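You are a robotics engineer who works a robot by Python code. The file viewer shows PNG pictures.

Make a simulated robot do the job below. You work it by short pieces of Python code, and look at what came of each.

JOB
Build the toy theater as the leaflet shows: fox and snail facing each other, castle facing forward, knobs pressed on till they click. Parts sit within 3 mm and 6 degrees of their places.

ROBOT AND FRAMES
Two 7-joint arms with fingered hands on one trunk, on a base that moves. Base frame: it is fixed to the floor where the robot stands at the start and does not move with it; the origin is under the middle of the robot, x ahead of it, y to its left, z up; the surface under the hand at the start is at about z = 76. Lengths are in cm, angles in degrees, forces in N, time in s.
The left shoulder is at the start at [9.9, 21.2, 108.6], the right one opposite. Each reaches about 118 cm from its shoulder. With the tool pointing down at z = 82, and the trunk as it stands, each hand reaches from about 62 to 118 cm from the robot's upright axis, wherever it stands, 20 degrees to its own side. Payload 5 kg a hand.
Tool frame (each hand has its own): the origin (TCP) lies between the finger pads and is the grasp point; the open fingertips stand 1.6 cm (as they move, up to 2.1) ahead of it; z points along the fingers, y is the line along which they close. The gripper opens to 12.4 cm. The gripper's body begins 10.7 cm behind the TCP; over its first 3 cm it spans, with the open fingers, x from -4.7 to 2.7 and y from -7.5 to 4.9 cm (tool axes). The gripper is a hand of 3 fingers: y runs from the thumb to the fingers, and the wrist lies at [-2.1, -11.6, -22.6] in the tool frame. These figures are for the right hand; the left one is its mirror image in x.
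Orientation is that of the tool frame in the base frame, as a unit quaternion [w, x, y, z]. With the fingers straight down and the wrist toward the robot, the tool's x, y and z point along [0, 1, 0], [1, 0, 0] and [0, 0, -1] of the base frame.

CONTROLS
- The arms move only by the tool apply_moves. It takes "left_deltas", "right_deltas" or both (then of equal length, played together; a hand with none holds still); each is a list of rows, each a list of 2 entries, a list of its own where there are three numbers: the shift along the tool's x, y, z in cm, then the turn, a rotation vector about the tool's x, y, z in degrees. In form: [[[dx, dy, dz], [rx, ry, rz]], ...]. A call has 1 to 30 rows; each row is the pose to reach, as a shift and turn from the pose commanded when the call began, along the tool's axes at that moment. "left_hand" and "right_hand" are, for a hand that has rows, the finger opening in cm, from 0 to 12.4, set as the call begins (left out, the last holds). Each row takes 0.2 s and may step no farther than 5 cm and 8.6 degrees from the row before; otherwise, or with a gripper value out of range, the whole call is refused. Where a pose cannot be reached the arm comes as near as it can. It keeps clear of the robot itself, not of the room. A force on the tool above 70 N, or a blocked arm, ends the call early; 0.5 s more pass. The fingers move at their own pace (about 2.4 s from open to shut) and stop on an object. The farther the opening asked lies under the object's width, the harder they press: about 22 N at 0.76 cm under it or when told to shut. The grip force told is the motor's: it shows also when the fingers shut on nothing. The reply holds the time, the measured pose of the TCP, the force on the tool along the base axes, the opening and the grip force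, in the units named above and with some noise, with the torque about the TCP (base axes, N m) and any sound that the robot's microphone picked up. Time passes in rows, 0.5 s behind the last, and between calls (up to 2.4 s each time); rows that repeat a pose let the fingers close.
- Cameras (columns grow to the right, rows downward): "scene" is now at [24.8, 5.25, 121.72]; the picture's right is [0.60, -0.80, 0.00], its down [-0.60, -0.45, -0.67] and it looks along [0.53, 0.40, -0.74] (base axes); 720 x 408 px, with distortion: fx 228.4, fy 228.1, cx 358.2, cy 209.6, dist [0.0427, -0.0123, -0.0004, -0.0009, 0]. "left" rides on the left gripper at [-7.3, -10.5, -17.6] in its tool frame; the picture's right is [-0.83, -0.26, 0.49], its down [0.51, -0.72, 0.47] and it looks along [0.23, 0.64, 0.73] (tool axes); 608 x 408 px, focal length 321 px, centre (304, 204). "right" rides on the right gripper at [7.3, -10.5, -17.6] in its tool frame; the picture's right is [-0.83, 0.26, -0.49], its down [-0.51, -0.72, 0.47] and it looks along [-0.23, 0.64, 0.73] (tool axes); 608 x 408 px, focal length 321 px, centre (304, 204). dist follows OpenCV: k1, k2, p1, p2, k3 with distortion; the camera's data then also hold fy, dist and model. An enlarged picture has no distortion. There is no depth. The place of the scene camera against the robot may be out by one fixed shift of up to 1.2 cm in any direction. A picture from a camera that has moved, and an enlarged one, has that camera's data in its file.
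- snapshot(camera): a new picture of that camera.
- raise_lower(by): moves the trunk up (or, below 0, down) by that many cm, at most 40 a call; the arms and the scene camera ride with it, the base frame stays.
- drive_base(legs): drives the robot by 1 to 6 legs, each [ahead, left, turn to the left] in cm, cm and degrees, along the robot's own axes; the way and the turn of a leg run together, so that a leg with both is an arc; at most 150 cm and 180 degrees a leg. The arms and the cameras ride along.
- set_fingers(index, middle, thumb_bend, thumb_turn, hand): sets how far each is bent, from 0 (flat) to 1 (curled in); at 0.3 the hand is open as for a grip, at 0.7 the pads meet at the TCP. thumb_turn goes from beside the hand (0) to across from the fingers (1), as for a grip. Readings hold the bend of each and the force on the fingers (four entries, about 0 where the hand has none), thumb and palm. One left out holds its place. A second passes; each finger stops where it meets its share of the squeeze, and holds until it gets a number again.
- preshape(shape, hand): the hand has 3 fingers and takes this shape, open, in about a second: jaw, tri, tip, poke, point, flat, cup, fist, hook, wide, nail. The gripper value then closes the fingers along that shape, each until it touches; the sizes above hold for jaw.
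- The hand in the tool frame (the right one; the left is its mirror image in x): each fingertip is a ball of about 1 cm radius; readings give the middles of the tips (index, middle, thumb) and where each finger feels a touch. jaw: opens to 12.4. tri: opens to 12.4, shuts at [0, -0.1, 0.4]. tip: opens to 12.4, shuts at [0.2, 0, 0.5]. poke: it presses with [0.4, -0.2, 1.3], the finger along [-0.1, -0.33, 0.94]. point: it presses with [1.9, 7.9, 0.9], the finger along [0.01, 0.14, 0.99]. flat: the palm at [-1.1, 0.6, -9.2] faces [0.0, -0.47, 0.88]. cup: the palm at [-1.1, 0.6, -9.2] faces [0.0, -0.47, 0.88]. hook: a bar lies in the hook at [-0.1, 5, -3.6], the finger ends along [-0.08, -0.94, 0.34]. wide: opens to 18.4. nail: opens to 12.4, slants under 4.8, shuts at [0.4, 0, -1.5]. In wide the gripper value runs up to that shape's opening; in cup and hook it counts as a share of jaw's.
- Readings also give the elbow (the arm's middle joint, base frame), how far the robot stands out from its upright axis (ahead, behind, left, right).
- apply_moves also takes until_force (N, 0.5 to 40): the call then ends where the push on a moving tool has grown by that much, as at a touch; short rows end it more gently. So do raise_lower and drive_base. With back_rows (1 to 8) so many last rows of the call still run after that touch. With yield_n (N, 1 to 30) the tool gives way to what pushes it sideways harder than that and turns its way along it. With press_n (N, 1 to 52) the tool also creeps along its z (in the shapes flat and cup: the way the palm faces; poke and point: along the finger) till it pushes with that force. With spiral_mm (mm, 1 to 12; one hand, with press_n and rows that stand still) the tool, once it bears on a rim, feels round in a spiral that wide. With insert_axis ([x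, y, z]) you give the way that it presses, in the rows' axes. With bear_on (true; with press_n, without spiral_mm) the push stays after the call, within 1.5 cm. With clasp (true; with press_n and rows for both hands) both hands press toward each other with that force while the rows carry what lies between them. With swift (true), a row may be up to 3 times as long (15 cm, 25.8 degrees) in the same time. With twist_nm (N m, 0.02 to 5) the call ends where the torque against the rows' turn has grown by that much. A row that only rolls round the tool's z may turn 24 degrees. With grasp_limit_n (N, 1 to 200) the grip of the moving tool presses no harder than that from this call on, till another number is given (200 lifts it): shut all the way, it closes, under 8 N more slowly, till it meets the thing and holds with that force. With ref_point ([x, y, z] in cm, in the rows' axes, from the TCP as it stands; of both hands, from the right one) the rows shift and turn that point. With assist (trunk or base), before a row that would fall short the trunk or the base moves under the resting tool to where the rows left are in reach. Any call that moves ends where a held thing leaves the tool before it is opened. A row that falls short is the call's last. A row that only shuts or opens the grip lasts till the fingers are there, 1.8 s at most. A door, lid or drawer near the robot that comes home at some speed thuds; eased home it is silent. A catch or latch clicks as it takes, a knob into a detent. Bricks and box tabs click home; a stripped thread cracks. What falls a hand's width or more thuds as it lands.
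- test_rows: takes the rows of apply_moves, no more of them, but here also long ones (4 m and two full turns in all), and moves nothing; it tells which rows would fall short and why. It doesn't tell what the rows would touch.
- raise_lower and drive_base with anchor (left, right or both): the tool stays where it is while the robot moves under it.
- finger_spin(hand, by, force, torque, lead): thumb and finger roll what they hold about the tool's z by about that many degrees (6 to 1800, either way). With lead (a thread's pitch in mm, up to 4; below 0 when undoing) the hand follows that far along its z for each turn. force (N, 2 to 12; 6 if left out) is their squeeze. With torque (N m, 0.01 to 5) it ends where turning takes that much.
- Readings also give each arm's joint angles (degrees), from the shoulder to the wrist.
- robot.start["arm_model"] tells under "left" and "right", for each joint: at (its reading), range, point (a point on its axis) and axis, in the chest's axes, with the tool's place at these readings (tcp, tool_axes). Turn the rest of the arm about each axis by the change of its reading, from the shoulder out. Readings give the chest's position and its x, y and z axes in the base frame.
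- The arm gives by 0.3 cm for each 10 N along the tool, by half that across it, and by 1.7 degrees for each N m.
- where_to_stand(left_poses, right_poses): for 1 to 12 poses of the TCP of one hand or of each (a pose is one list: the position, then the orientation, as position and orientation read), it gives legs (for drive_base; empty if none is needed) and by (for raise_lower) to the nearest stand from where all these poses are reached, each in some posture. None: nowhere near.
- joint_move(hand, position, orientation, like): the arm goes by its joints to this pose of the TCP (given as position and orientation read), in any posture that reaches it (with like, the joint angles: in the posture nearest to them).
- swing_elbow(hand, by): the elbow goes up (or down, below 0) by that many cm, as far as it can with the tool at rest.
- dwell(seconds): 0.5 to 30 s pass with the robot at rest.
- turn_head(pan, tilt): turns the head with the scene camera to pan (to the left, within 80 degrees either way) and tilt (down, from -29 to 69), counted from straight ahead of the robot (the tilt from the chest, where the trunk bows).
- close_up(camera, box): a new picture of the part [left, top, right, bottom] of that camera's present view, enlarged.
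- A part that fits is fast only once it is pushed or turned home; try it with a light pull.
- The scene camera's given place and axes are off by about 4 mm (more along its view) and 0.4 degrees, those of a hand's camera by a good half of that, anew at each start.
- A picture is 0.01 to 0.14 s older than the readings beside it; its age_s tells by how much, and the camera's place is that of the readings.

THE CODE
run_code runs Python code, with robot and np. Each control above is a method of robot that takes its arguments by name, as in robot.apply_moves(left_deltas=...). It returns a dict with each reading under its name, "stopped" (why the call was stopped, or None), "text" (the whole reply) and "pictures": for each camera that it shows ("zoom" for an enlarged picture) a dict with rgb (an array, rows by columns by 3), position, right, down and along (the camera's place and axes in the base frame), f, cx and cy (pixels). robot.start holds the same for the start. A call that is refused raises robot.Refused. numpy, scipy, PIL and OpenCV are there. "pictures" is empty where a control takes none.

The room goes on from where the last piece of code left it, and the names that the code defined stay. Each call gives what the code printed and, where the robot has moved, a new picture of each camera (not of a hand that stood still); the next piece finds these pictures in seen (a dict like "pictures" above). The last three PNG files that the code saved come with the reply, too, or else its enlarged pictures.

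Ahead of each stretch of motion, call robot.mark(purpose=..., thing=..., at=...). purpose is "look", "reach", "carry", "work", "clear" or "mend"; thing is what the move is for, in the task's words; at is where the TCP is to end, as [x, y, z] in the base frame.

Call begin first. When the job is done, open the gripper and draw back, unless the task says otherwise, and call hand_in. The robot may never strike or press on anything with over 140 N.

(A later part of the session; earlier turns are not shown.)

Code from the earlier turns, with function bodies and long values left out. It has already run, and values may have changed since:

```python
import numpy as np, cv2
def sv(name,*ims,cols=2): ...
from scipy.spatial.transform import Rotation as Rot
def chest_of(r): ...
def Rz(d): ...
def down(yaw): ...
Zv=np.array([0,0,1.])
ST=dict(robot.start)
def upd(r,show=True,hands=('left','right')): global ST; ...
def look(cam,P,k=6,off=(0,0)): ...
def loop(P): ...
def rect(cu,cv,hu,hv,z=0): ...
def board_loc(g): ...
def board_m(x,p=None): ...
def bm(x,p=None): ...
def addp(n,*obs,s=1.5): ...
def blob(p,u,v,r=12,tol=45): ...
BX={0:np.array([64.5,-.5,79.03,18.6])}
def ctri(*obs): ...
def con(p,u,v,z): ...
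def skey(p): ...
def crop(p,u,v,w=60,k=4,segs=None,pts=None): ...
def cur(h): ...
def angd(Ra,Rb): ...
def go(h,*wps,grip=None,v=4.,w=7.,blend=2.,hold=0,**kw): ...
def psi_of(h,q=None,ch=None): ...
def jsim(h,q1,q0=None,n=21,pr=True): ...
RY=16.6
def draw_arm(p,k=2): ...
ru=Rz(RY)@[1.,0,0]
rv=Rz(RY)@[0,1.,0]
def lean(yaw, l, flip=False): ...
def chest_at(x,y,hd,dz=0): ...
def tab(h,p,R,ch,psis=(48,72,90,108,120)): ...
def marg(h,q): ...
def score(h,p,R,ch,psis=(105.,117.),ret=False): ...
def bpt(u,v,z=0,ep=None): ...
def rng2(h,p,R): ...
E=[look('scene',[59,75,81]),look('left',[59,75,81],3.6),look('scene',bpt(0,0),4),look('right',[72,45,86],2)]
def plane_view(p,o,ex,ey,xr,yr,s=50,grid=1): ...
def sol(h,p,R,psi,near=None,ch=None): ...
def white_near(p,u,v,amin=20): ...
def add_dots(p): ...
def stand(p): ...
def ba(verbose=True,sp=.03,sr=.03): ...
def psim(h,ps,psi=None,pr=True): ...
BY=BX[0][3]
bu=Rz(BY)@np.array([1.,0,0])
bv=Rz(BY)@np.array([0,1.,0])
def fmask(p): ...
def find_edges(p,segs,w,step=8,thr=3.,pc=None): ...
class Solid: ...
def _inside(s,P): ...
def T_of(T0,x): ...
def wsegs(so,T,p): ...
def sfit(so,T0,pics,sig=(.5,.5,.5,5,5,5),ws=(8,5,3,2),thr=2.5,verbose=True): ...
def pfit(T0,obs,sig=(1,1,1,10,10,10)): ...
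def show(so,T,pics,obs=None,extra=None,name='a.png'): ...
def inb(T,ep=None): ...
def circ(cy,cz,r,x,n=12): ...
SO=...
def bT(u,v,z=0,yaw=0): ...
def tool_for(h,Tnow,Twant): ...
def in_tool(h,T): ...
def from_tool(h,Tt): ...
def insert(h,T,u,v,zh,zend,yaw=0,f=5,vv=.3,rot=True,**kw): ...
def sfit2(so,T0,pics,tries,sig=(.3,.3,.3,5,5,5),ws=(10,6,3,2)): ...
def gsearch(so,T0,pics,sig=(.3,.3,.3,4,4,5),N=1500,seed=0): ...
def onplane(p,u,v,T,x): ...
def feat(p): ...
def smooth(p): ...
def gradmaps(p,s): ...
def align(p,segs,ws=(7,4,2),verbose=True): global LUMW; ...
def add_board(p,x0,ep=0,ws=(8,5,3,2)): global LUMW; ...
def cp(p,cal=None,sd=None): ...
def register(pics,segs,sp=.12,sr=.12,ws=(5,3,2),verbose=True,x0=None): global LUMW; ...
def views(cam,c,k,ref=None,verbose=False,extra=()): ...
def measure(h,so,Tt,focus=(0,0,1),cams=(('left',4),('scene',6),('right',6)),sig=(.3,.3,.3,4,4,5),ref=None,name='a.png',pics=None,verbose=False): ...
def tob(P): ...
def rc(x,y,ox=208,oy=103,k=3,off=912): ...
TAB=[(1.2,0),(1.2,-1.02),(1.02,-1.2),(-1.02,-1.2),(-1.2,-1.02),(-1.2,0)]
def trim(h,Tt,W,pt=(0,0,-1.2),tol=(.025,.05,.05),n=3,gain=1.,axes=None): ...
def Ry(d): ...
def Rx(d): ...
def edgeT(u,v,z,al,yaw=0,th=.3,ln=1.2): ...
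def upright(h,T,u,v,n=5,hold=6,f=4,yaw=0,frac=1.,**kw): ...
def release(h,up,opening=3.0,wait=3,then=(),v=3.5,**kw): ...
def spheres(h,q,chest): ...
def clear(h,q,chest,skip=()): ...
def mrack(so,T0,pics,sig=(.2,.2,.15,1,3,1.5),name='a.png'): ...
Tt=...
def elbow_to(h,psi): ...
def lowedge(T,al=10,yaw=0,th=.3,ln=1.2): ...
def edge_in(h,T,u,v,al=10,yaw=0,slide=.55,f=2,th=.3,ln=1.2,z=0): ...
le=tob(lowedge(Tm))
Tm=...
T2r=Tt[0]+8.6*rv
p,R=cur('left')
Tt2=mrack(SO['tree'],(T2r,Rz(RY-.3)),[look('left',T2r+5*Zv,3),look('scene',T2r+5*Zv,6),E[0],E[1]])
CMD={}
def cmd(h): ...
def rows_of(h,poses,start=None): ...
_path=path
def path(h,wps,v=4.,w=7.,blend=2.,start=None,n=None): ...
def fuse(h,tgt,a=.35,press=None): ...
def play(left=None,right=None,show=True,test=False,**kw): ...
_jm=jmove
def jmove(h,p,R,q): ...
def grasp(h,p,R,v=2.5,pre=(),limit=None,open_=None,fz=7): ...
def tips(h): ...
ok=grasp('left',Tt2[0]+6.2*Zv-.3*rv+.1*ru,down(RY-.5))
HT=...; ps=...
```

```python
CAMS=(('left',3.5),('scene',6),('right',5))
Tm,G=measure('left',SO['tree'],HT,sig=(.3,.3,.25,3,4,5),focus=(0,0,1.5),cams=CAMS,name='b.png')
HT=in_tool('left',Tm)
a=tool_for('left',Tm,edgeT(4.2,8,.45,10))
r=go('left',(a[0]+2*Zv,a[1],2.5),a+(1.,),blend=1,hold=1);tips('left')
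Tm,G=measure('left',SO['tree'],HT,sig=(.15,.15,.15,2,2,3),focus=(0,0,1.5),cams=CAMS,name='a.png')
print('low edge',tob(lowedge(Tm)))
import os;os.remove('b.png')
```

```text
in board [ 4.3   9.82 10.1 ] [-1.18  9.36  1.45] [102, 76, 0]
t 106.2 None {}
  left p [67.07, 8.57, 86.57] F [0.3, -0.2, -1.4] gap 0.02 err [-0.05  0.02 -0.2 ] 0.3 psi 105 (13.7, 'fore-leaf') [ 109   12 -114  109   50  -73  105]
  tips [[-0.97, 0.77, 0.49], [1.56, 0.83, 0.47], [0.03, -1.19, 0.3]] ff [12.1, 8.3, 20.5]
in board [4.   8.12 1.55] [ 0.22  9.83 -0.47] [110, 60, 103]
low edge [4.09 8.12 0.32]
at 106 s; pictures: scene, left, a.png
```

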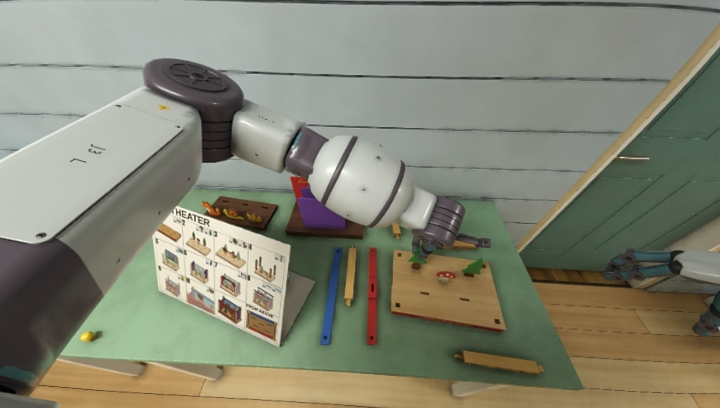

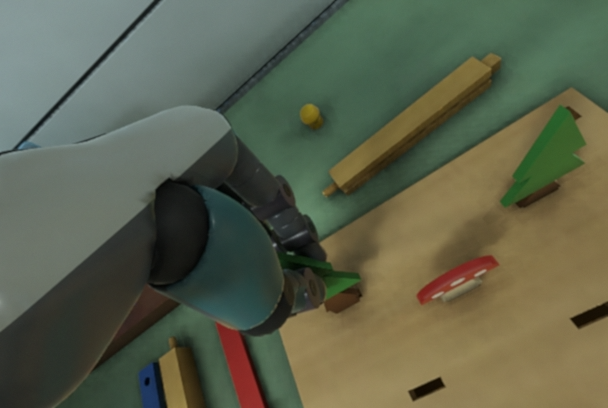

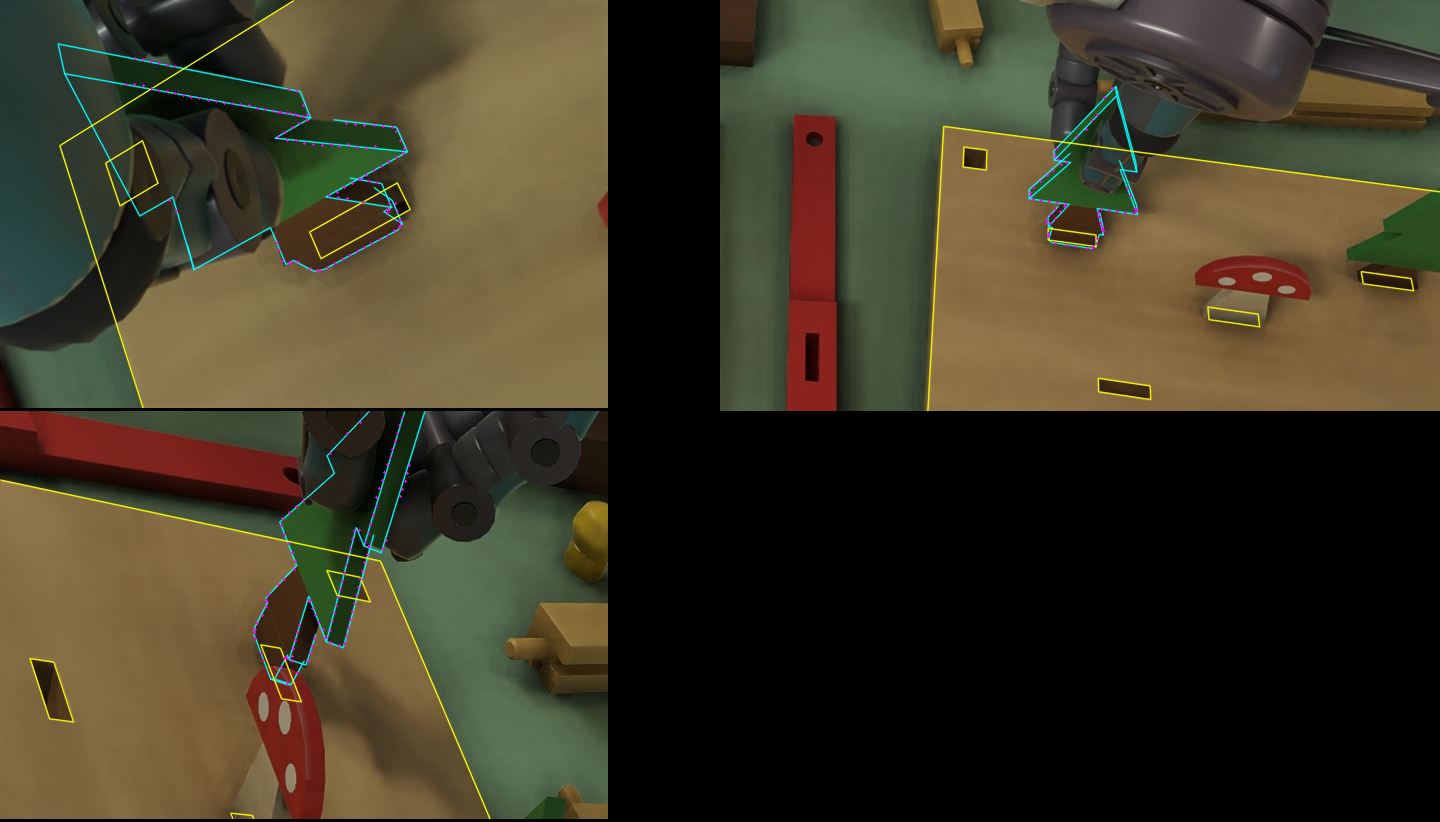

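```python
def edge_in(h,T,u,v,al=10,yaw=0,slide=.75,f=2.5,th=.3,ln=1.2,z=0.07,zb=0,wig=.08,du=.08):
    HT=in_tool(h,T);s=np.sign(al)
    p,R=tool_for(h,T,edgeT(u+du*s,v,zb+z,al,yaw,th,ln))
    ps=[(p+.1*Zv,R),(p,R),(p+wig*bv,R),(p-wig*bv,R)]+[(p+bu*x*s,R) for x in np.linspace(.12,slide,5)];ps+=[ps[-1]]*2
    r=play(**{h:ps},press_n=f);tips(h);return HT
def seat(h,so,T,u,v,al=10,yaw=0,cams=None,focus=(0,0,1.5),**kw):
    HT=edge_in(h,T,u,v,al,yaw,**kw)
    T,G=measure(h,so,HT,sig=(.35,.2,.2,2,4,4),focus=focus,cams=cams or CAMS);le=tob(lowedge(T,al,yaw));print('low edge',le)
    if le[2]<-.2+kw.get('zb',0):
        HT=in_tool(h,T);upright(h,T,u,v,frac=.97,hold=6,yaw=yaw)
        T,G=measure(h,so,HT,sig=(.2,.2,.2,2,3,3),focus=focus,cams=cams or CAMS)
    return T
def upright(h,T,u,v,n=5,hold=6,f=4,yaw=0,frac=1.,zb=0,**kw):
    piv=bpt(u,v,zb);p,R=cmd(h);rv_=Rot.from_matrix(Rz(BX[max(BX)][3]+yaw)@T[1].T).as_rotvec()*frac
    ps=[(piv+Q@(p-piv),Q@R) for Q in [Rot.from_rotvec(rv_*s).as_matrix() for s in np.linspace(0,1,n+1)[1:]]];ps+=[ps[-1]]*hold
    r=play(**{h:ps},press_n=f,**kw);tips(h);return r
Tm=seat('left',SO['tree'],Tm,4.2,8)
```

```text
t 108.7 None {'left_mean force': [-0.32, -0.37, 0.68]}
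  left p [67.83, 8.84, 85.97] F [0.0, -0.4, 1.7] gap 0.15 err [-0.18  0.05 -0.35] 0.2 psi 105 (13.4, 'fore-leaf') [ 108   12 -114  108   50  -73  104]
  tips [[-0.77, 0.93, 0.38], [1.56, 0.84, 0.53], [0.03, -1.19, 0.3]] ff [12.8, 9.3, 23.1]
in board [4.46 8.02 1.13] [-0.95 14.83  0.64] [118, 60, 99]
low edge [ 4.44  8.   -0.11]
at 109 s; pictures: scene, left, a.png
```

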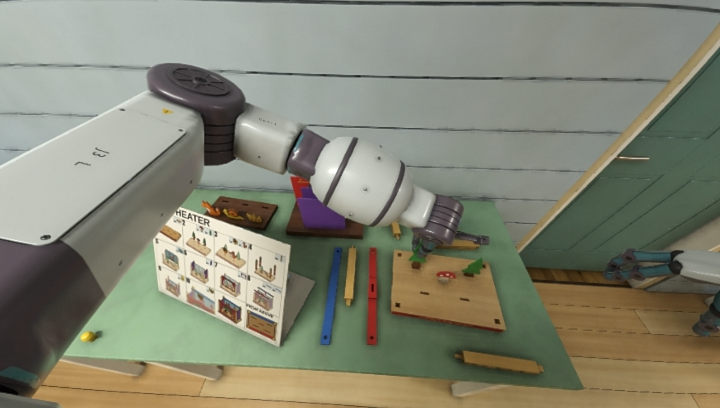

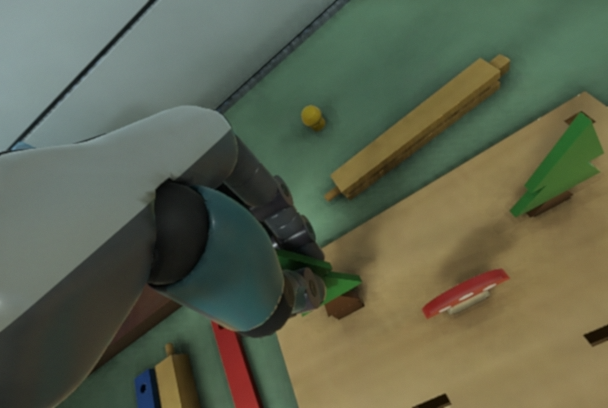

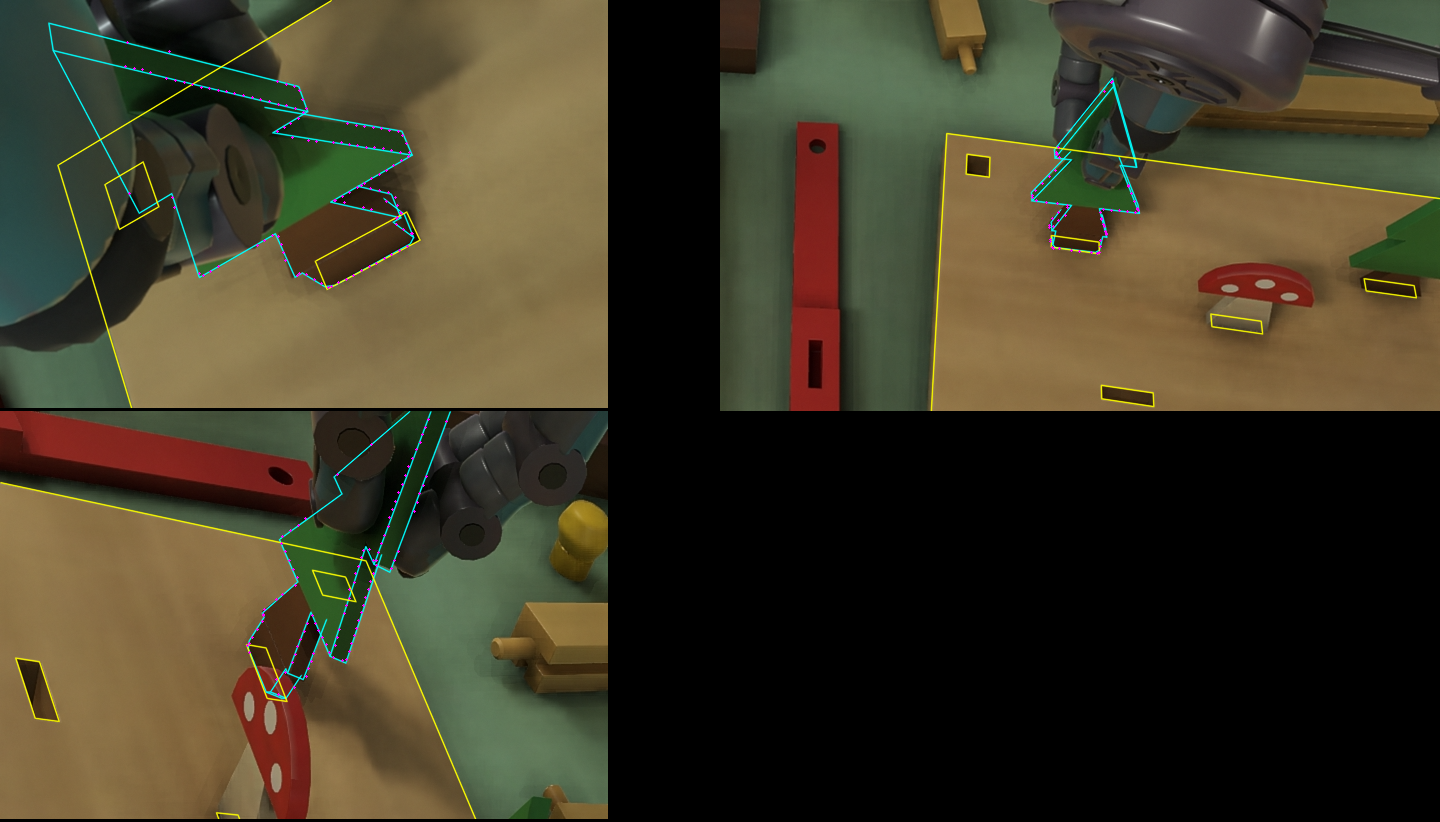

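```python
def more(h,so,T,u,v,d=.35,al=10,yaw=0,cams=None,focus=(0,0,1.5),dv=0,dyaw=0,zb=0):
    HT=in_tool(h,T);p,R=cmd(h);piv=lowedge(T,al,yaw)
    ps=[(piv+Rz(dyaw*x)@(p-piv)+bu*x*d*np.sign(al)+bv*dv*x,Rz(dyaw*x)@R) for x in (.33,.67,1,1,1,1)]
    play(**{h:ps},press_n=2.5);tips(h)
    T,G=measure(h,so,HT,sig=(.25,.2,.2,2,3,4),focus=focus,cams=cams or CAMS);le=tob(lowedge(T,al,yaw));print('low edge',le)
    if le[2]<-.2+zb:
        HT=in_tool(h,T);upright(h,T,u,v,frac=.97,hold=6,yaw=yaw,zb=zb)
        T,G=measure(h,so,HT,sig=(.2,.2,.2,2,3,3),focus=focus,cams=cams or CAMS)
    return T
Tm=more('left',SO['tree'],Tm,4.2,8)
```

```text
t 110.0 None {'left_mean force': [-0.58, -0.51, 1.73]}
  left p [68.26, 8.99, 85.9] F [0.1, -0.7, 2.5] gap 0.15 err [ 0.01  0.07 -0.06] 0.1 psi 105 (13.4, 'fore-leaf') [ 108   12 -114  107   50  -73  104]
  tips [[-0.77, 0.93, 0.38], [1.56, 0.84, 0.53], [0.03, -1.19, 0.3]] ff [13.0, 9.4, 23.6]
in board [4.51 8.03 1.14] [-0.77 17.8   0.85] [130, 55, 104]
low edge [ 4.43  8.01 -0.09]
at 110 s; pictures: scene, left, a.png
```

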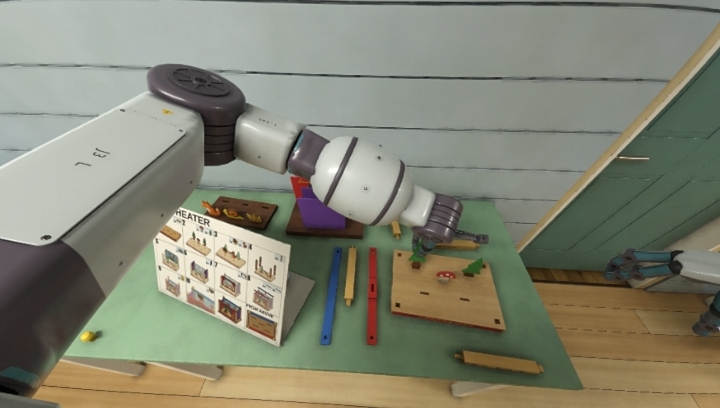

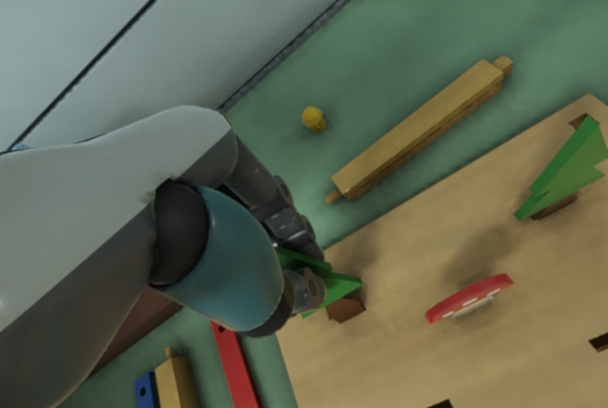

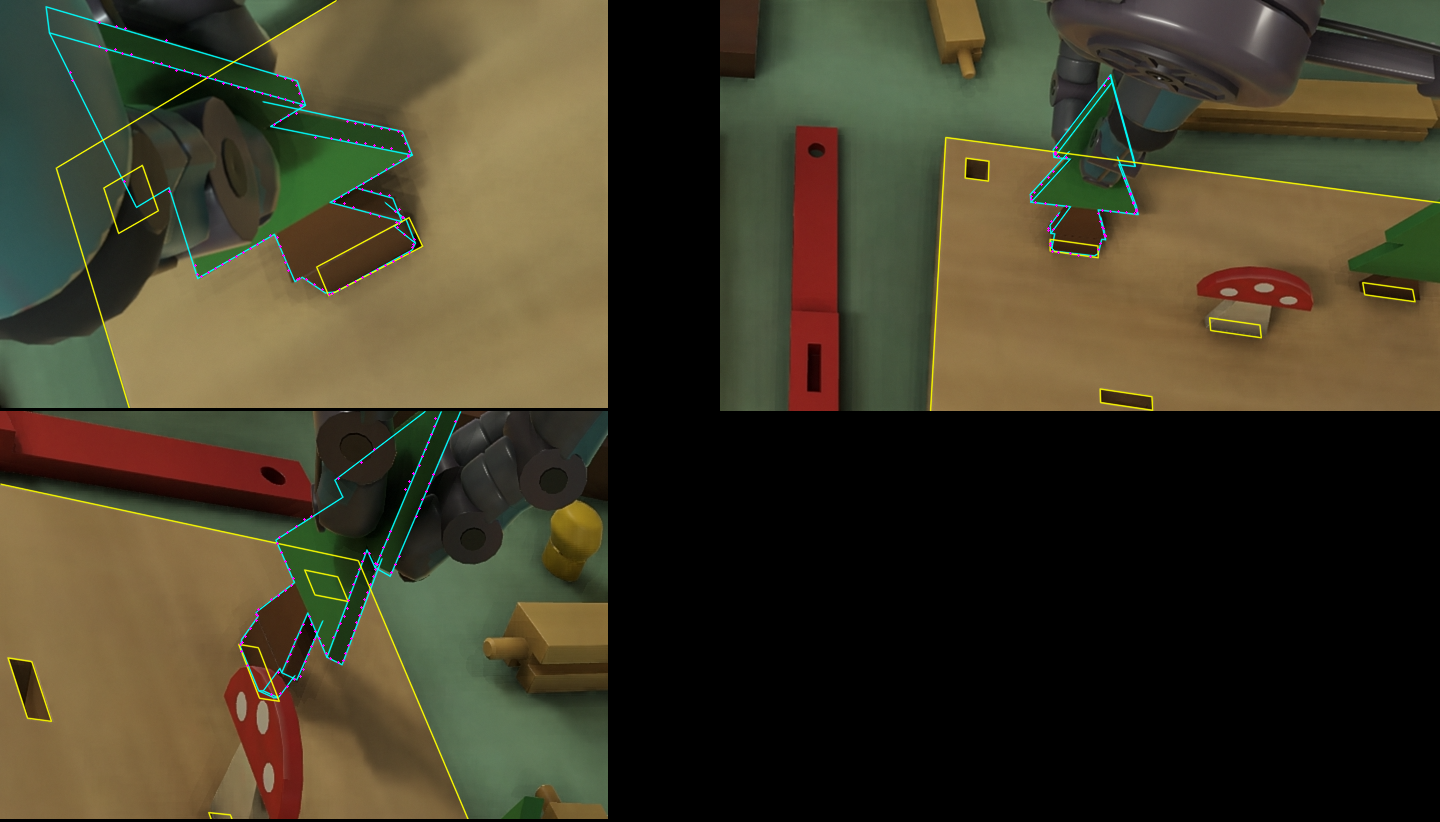

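```python
def ease(h,so,T,u,v,al=10,yaw=0,cams=None,focus=(0,0,1.5),zb=0,up=.14,d=0):
    HT=in_tool(h,T);p,R=cmd(h);p=p+bu*d*np.sign(al)
    play(**{h:[(p+up*Zv,R)]+[(p,R)]*5},press_n=2);tips(h)
    T,G=measure(h,so,HT,sig=(.25,.2,.2,2,3,4),focus=focus,cams=cams or CAMS);le=tob(lowedge(T,al,yaw));print('low edge',le)
    if le[2]<-.2+zb:
        HT=in_tool(h,T);upright(h,T,u,v,frac=.9,hold=6,yaw=yaw,zb=zb)
        T,G=measure(h,so,HT,sig=(.2,.2,.2,2,3,3),focus=focus,cams=cams or CAMS)
    return T
Tm=ease('left',SO['tree'],Tm,4.2,8)
```

```text
t 111.4 None {'left_mean force': [-0.45, -0.38, 2.72]}
  left p [68.28, 8.96, 85.9] F [-1.0, -0.2, 0.9] gap 0.15 err [ 0.03  0.02 -0.  ] 0.1 psi 104 (13.5, 'fore-leaf') [ 108   12 -114  107   50  -73  103]
  tips [[-0.77, 0.93, 0.38], [1.56, 0.84, 0.53], [0.03, -1.19, 0.3]] ff [12.9, 9.3, 23.2]
in board [4.51 8.03 1.13] [-0.73 18.07  1.08] [120, 52, 108]
low edge [ 4.42  8.01 -0.11]
at 111 s; pictures: scene, a.png
```

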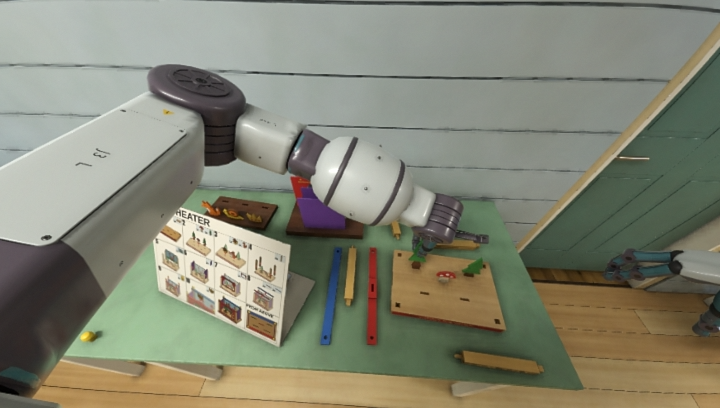

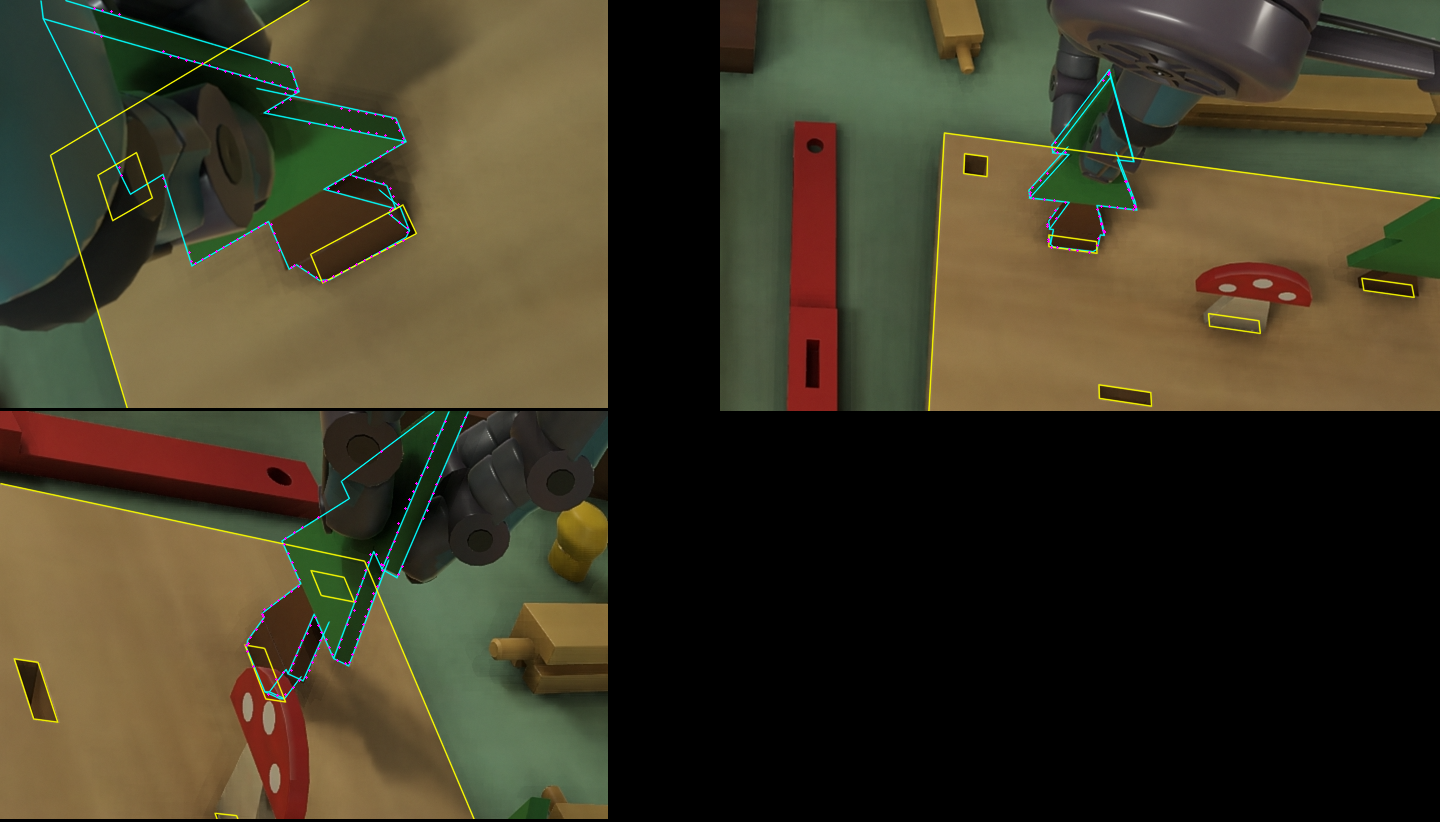

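```python
a_=look('left',bpt(3.9,8,0),6);b_=look('right',bpt(4.2,8,.3),6);c_=look('scene',bpt(4.2,8,.3),6)
def bright(im,g=.7): return (255*(im/255.)**g).astype(np.uint8)
sv('a.png',bright(crop(a_,304,190,110,3)),bright(crop(b_,304,204,66,5)),bright(crop(c_,360,205,47,7)),cols=3)
```

```text
at 111 s; pictures: a.png
```

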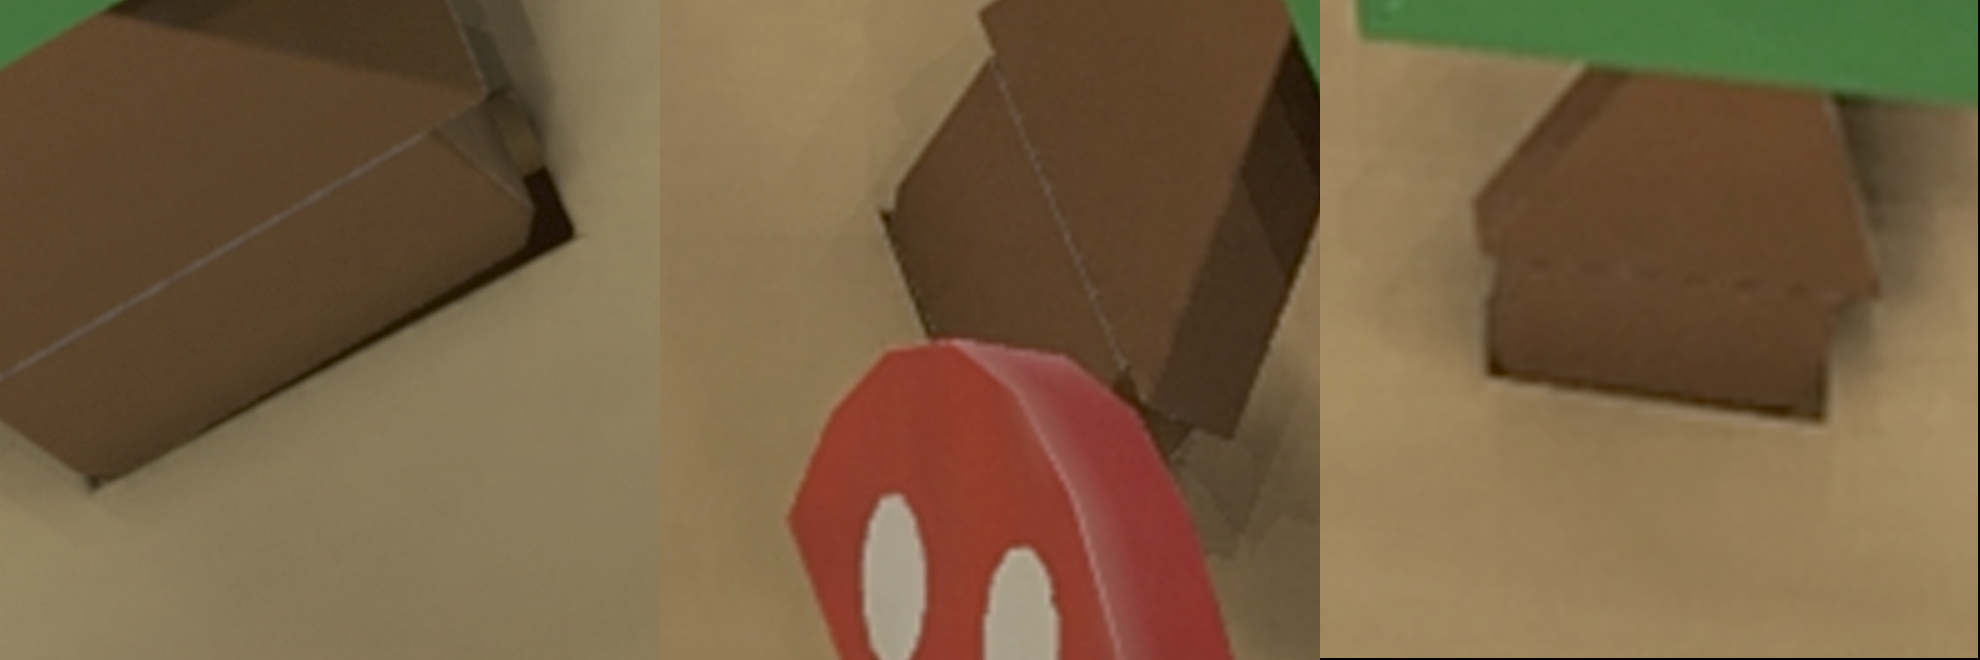

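```python
Tm=more('left',SO['tree'],Tm,4.2,8,d=0,dv=-.1,dyaw=-2.5)
```

```text
t 113.0 None {'left_mean force': [-0.56, -0.36, 1.31]}
  left p [68.18, 8.68, 85.85] F [-0.1, -0.6, 2.9] gap 0.16 err [-0.13 -0.08 -0.05] 0.4 psi 105 (13.3, 'fore-leaf') [ 108   12 -114  107   50  -71  101]
  tips [[-0.77, 0.93, 0.38], [1.56, 0.84, 0.53], [0.03, -1.19, 0.3]] ff [12.7, 9.2, 23.3]
in board [4.51 7.98 0.93] [ 0.46 17.15 -0.51] [122, 66, 105]
low edge [ 4.45  7.99 -0.31]
t 115.5 None {'left_mean force': [-0.99, -0.09, 1.95]}
  left p [66.41, 8.17, 85.25] F [-1.1, -0.1, 5.6] gap 0.1 err [ 0.13  0.03 -0.94] 0.4 psi 104 (9.9, 'fore-leaf') [ 106   10 -119  115   28  -83  116]
  tips [[-0.77, 0.93, 0.38], [1.72, 0.69, 0.53], [0.03, -1.19, 0.3]] ff [12.2, 9.3, 23.0]
in board [4.23 8.05 0.07] [ 0.24  1.17 -0.27] [106, 0, 85]
at 115 s; pictures: scene, left, a.png
```

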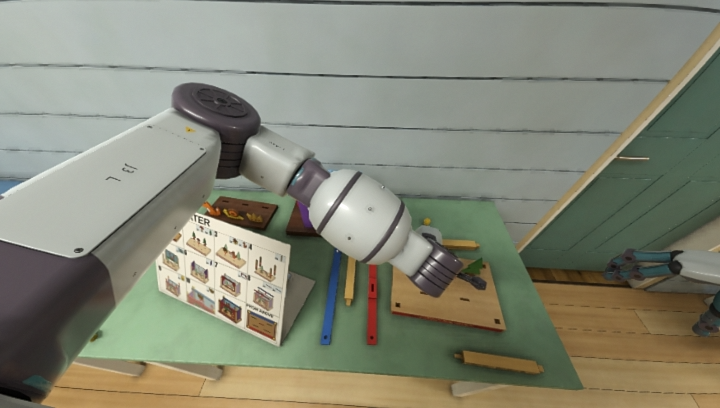

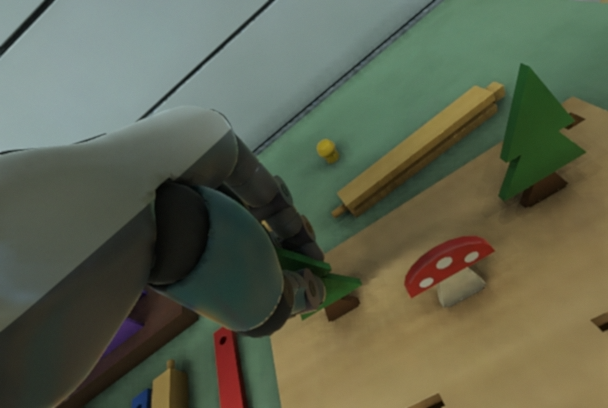

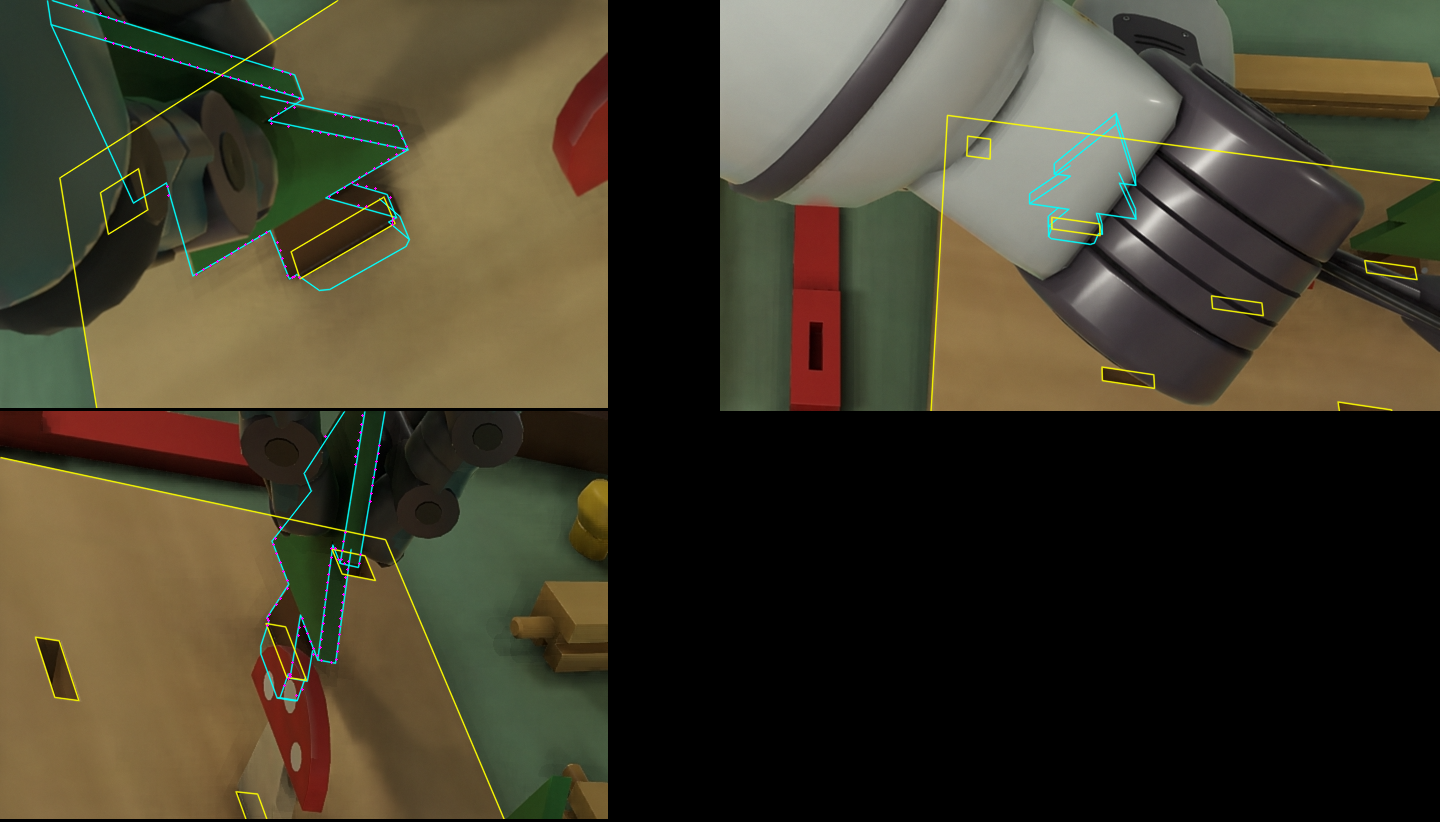

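```python
Tl=cur('left')
for n,(u,v) in dict(DIP=(428,101),PIP=(487,26),thumbIP=(281,41),DIPback=(459,101),PIPback=(523,26)).items(): print(n,onplane(G[2],u,v,Tl,-1.85 if 'thumb' not in n else -1.1))
RY=16.2;ru=Rz(RY)@[1.,0,0];rv=Rz(RY)@[0,1.,0]
FIG={'tree1':Tt[0],'tree2':Tt2[0],'snail':Tt[0]-7*ru,'fox':Tt2[0]-7*ru,'crown':Tt[0]-7*ru-8.52*rv}
FIG={k:np.r_[v[:2],77.9] for k,v in FIG.items()}
ch=chest_of(ST)
for l in (0,6,10,14): print('fox lean',l,tab('left',FIG['fox']+2.4*Zv,lean(RY,l),ch,(96,104,112,120)))
print('snail flip',tab('left',FIG['snail']+3.2*Zv,lean(RY,0,1),ch,(88,96,104,112,120)))
S3=look('scene',FIG['snail']+2*Zv,6)
sv('a.png',*[plane_view(p,FIG['snail']-.3*ru,-rv,Zv,(-13,12),(-1,8),s=60) for p in (S3,E[1])],cols=1)
```

```text
DIP [-1.85  1.83 -1.87]
PIP [-1.85  3.11 -4.49]
thumbIP [-1.1  -2.43 -2.62]
DIPback [-1.85  2.77 -2.  ]
PIPback [-1.85  4.18 -4.66]
fox lean 0   0.2   0.4   0.5   0.6
fox lean 6   2.1   2.2   2.3   2.4
fox lean 10   2.2   2.2   2.2   2.2
fox lean 14   1.9   1.9   1.9   1.9
snail flip     -   4.0   5.2   5.8   5.8
at 115 s; pictures: a.png
```

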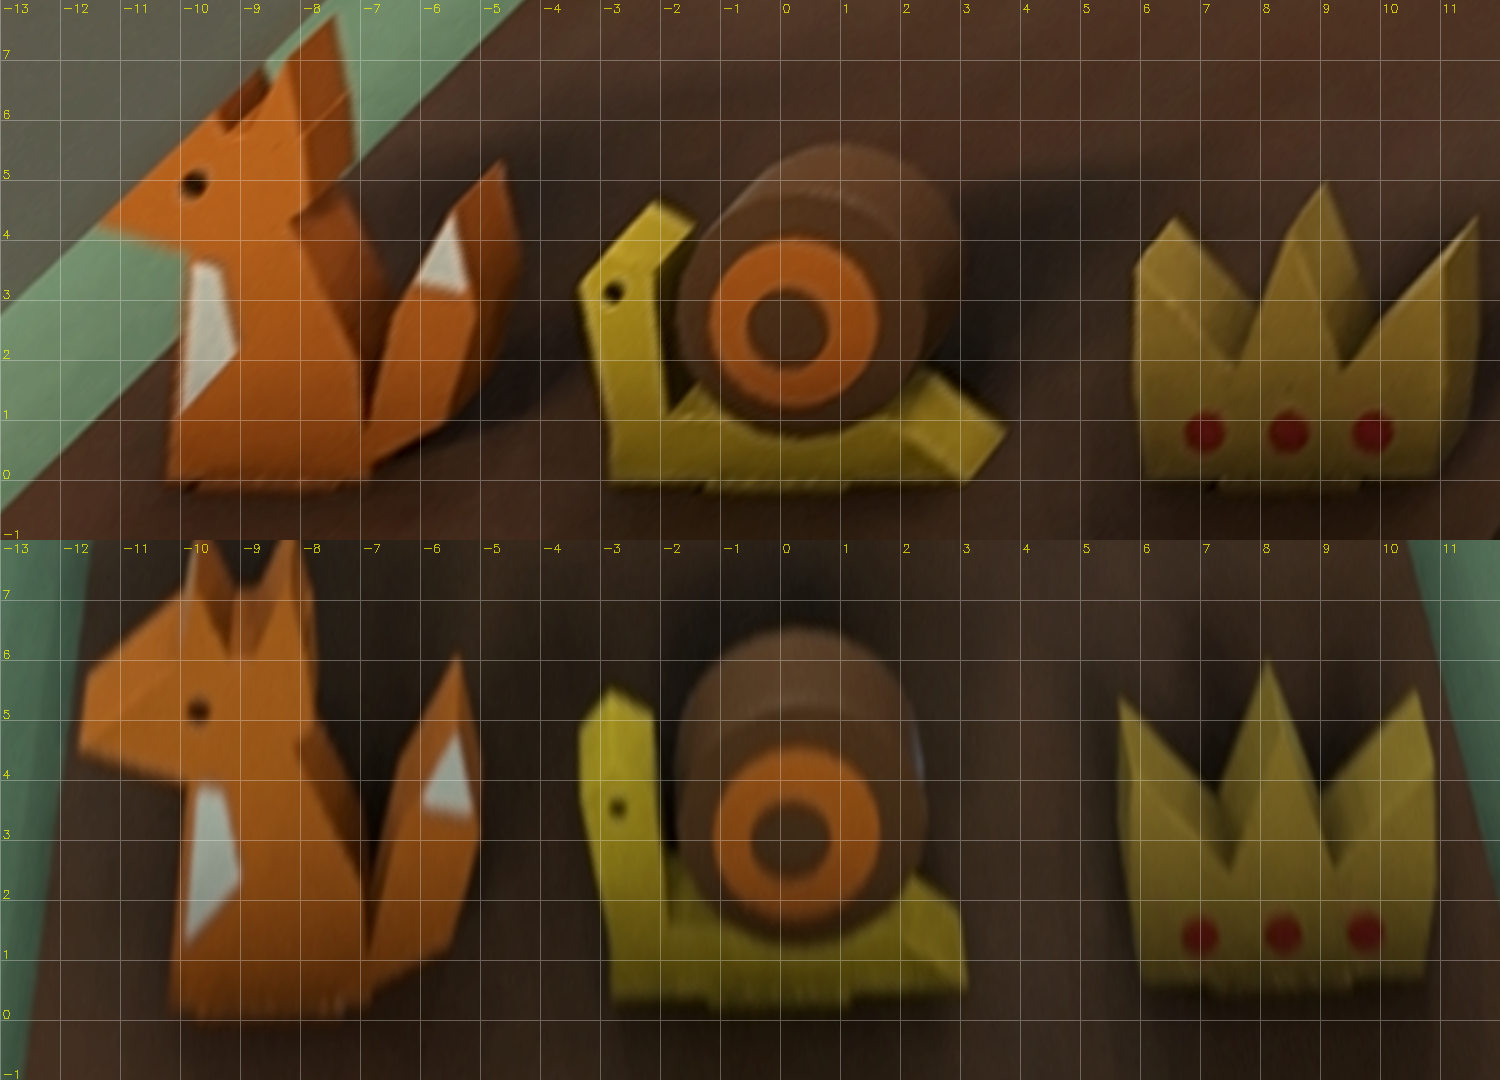

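```python
def pl_(pts,a0): return [(-(a-a0),z) for a,z in pts]
fox=pl_([(-10.22,0),(-9.85,3.75),(-11.45,4.2),(-9.75,5.75),(-9.7,6.8),(-9.15,5.75),(-8.75,5.75),(-8.25,6.9),(-8.0,5.75),(-7.9,4.6),(-8.15,4.3),(-7.05,2.1),(-6.95,.9),(-6.45,2.7),(-5.5,4.45),(-5.1,2.9),(-5.6,1.0),(-6.8,.3),(-6.8,0)],-8.5)
SO['fox']=Solid([(fox+TAB[::-1],-.3,.3)],extra=np.concatenate([circ(1.28,4.93,.2,-.3,4),loop([(-.3,y,z) for y,z in pl_([(-9.75,3.6),(-9.35,3.55),(-9.05,2.15),(-10.0,1.1)],-8.5)])]))
t2=np.linspace(0,2*np.pi,17)[:-1]
sn=pl_([(-2.85,0),(-2.85,.9),(-3.35,3.2),(-2.85,3.75),(-2.1,3.45),(-1.9,1.0),(2.0,1.0),(3.1,0)],0)
def snail_so(side): return Solid([(sn+TAB[::-1],-.3,.3),([(-.3+2.02*np.cos(a),2.72+2.02*np.sin(a)) for a in t2],-.3,.3)],extra=np.concatenate([circ(-.22,2.62,1.42,side*.3,14),circ(-.13,2.52,.7,side*.3,10)]))
SO['snailF']=snail_so(-1);SO['snailB']=snail_so(1)
cr=pl_([(6.05,0),(5.9,3.55),(7.55,1.85),(8.45,4.1),(9.35,1.85),(11.0,3.55),(10.85,0)],8.45)
SO['crown']=Solid([(cr+TAB[::-1],-.3,.3)],extra=np.concatenate([circ(y,.8,.33,-.3,6) for y in(-1.4,0,1.4)]))
RF=lean(RY,8);gpF=lambda P:P+2.3*Zv-.15*rv+.1*ru
robot.mark(purpose='clear',thing='tree',at=[65,12,97])
p,R=cmd('left')
ps=[(p,R)]*3+path('left',[(p+7*Zv,R,2.5),(np.array([63,20,101.]),down(BY)),(np.array([57,62,101.5]),lean(RY,4)),(gpF(FIG['fox'])-13*RF[:,2],RF)],v=4.8,blend=1.5);print(len(ps));o=psim('left',ps)
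r=play(left=ps[:6],left_hand=3.0,show=False)
robot.mark(purpose='reach',thing='fox',at=[float(x) for x in gpF(FIG['fox'])])
r=play(left=ps[6:])
Tf=mrack(SO['fox'],(FIG['fox'],Rz(RY)),[look('left',FIG['fox']+3*Zv,3.3),look('scene',FIG['fox']+3*Zv,6),S3],sig=(.3,.2,.15,1,3,1.5))
```

```text
25
unreach 0 min (6.1, 'tip-panels') psi [104, 104, 104, 104, 104, 104, 104, 106, 110] end q [ 119.   75. -122.   79.  113.  -32.  -11.] marg 15
t 122.8 None {}
  left p [52.52, 85.64, 92.94] F [0.2, 0.5, 0.4] gap 3.18 err [-0.26  0.02 -0.13] 0.4 psi 106 (7.6, 'cam-leaf') [ 112   76 -112   80  109  -34  -10]
at [53.12 83.88 77.91] [-1.22  0.31  1.08] [79, 78, 75]
at 123 s; pictures: scene, left, a.png
```

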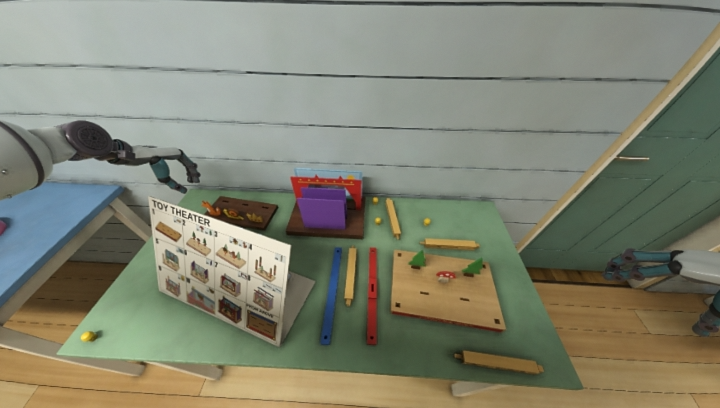

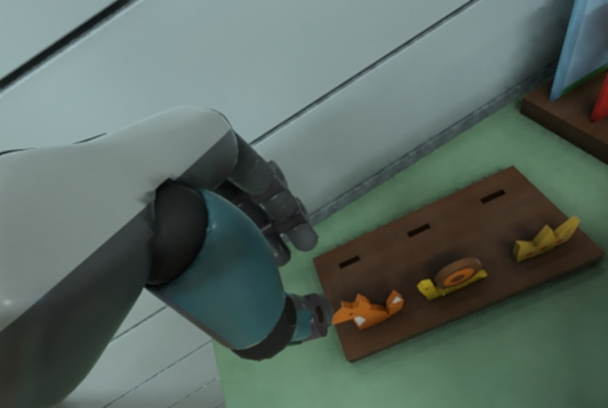

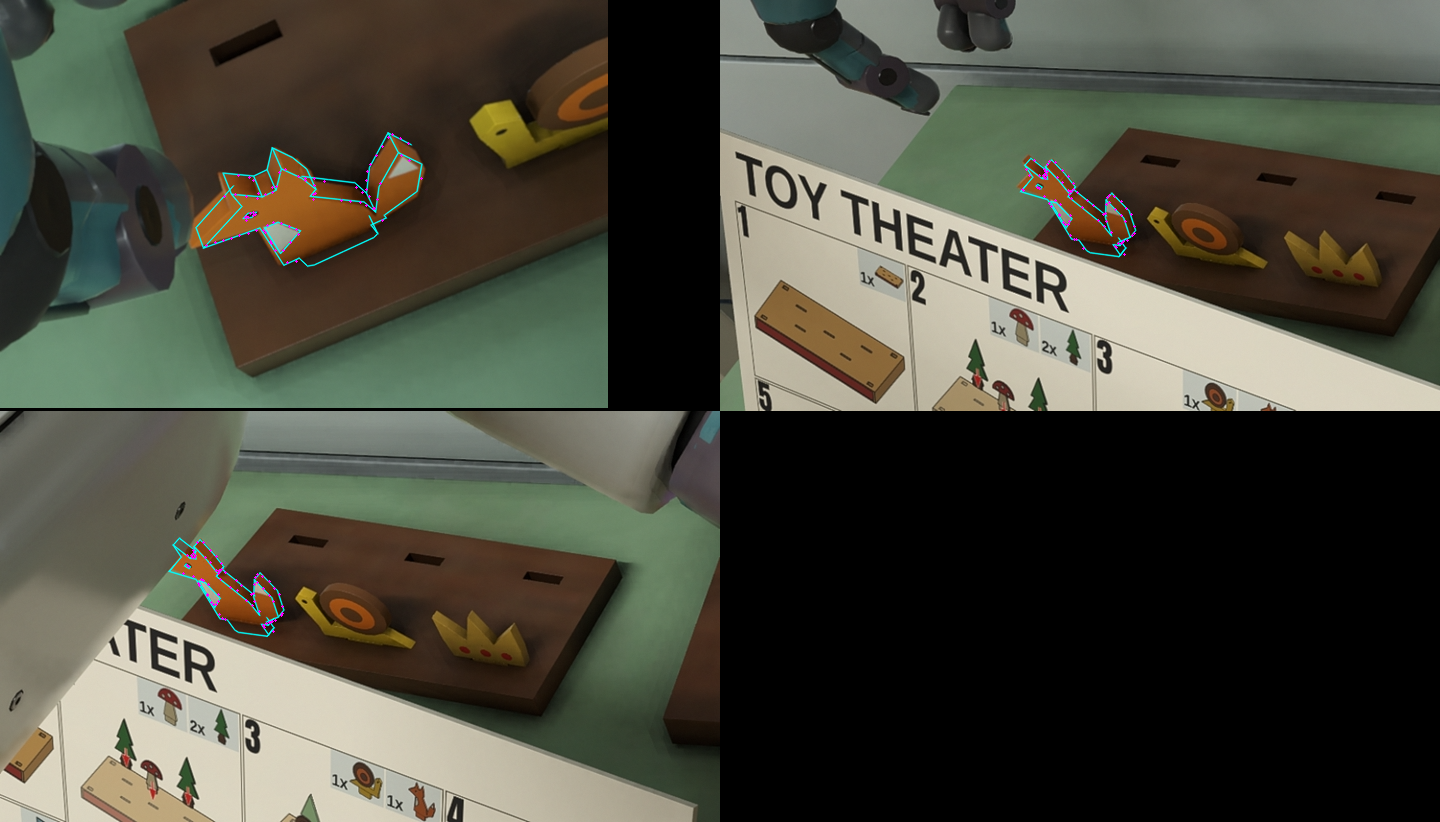

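```python
LUMW=.15
Tsn=mrack(SO['snailF'],(FIG['snail'],Rz(RY)),[look('left',FIG['snail']+2*Zv,3.3),look('scene',FIG['snail']+3*Zv,6),S3],sig=(.3,.2,.15,1,3,1.5),name='c.png')
Tcr=mrack(SO['crown'],(FIG['crown'],Rz(RY)),[look('left',FIG['crown']+2*Zv,4),look('scene',FIG['crown']+3*Zv,6),S3],sig=(.3,.2,.15,1,3,1.5),name='c.png');os.remove('c.png')
g=Tf[0]+2.3*Zv-.25*rv+.1*ru
ok=grasp('left',g,RF)
if ok and ST['left_finger forces'][4]>4:
    HT=in_tool('left',(Tf[0],Rz(RY)@Ry(1.5)))
    robot.mark(purpose='carry',thing='fox',at=[float(x) for x in bpt(-3.6,-5.6,2.3)])
    p0,R0c=cmd('left');a=tool_for('left',from_tool('left',HT),edgeT(-3.6,-5.6,5.5,8))
    ps=path('left',[(p0+2.2*Zv,R0c,.8),(p0+14*Zv+1*ru,R0c),(np.array([57,60,101.]),R0c),(np.array([58,16,100.]),a[1]),(a[0]+4*Zv,a[1]),a+(2.5,)],v=4.8,blend=1.5)
    o=psim('left',ps,102);print(len(ps))
    r=play(left=ps);tips('left')
    Tm,G=measure('left',SO['fox'],HT,sig=(.3,.3,.25,3,4,5),focus=(0,0,1.5),cams=CAMS)
```

```text
at [55.38 75.81 77.95] [ 0.46  0.91 -0.26] [132, 92, 92]
at [57.95 67.78 77.86] [ 0.1  -2.84 -0.16] [81, 75, 70]
unreach 0 min (1.4, 'cam-leaf') psi [106, 112, 114] end q [  97.   70. -109.   74.  114.  -23.  -15.] marg 34
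t 128.3 None {}
  left p [53.27, 83.71, 80.12] F [0.0, -0.5, 0.5] gap 3.18 err [-0.02  0.04 -0.09] 0.4 psi 116 (2.5, 'fore-leaf') [  99   70 -112   74  116  -22  -16]
  gap 0.17 gf 21.7 F [0.2, 1.8, -0.5]
  tips [[-0.9, 0.79, 0.47], [1.59, 0.79, 0.54], [-0.01, -1.32, 0.3]] ff [8.1, 5.9, 13.1]
unreach 0 min (1.7, 'cam-leaf') psi [112, 110, 104, 98, 98, 98, 98, 98, 98, 98] end q [ 104.   -0. -110.  110.   45.  -80.  120.] marg 11
28
t 136.4 None {}
  left p [63.13, -7.15, 88.17] F [0.7, 0.0, -0.5] gap 0.01 err [-0.17 -0.14  0.12] 0.5 psi 97 (15.4, 'upper-leaf') [ 104    0 -110  110   45  -80  120]
  tips [[-0.85, 0.71, 0.36], [1.47, 0.65, 0.5], [-0.1, -1.31, 0.26]] ff [11.7, 8.2, 19.9]
in board [-4.23 -5.6   6.99] [-0.89  8.98  2.17] [81, 29, 112]
at 136 s; pictures: scene, left, a.png
```

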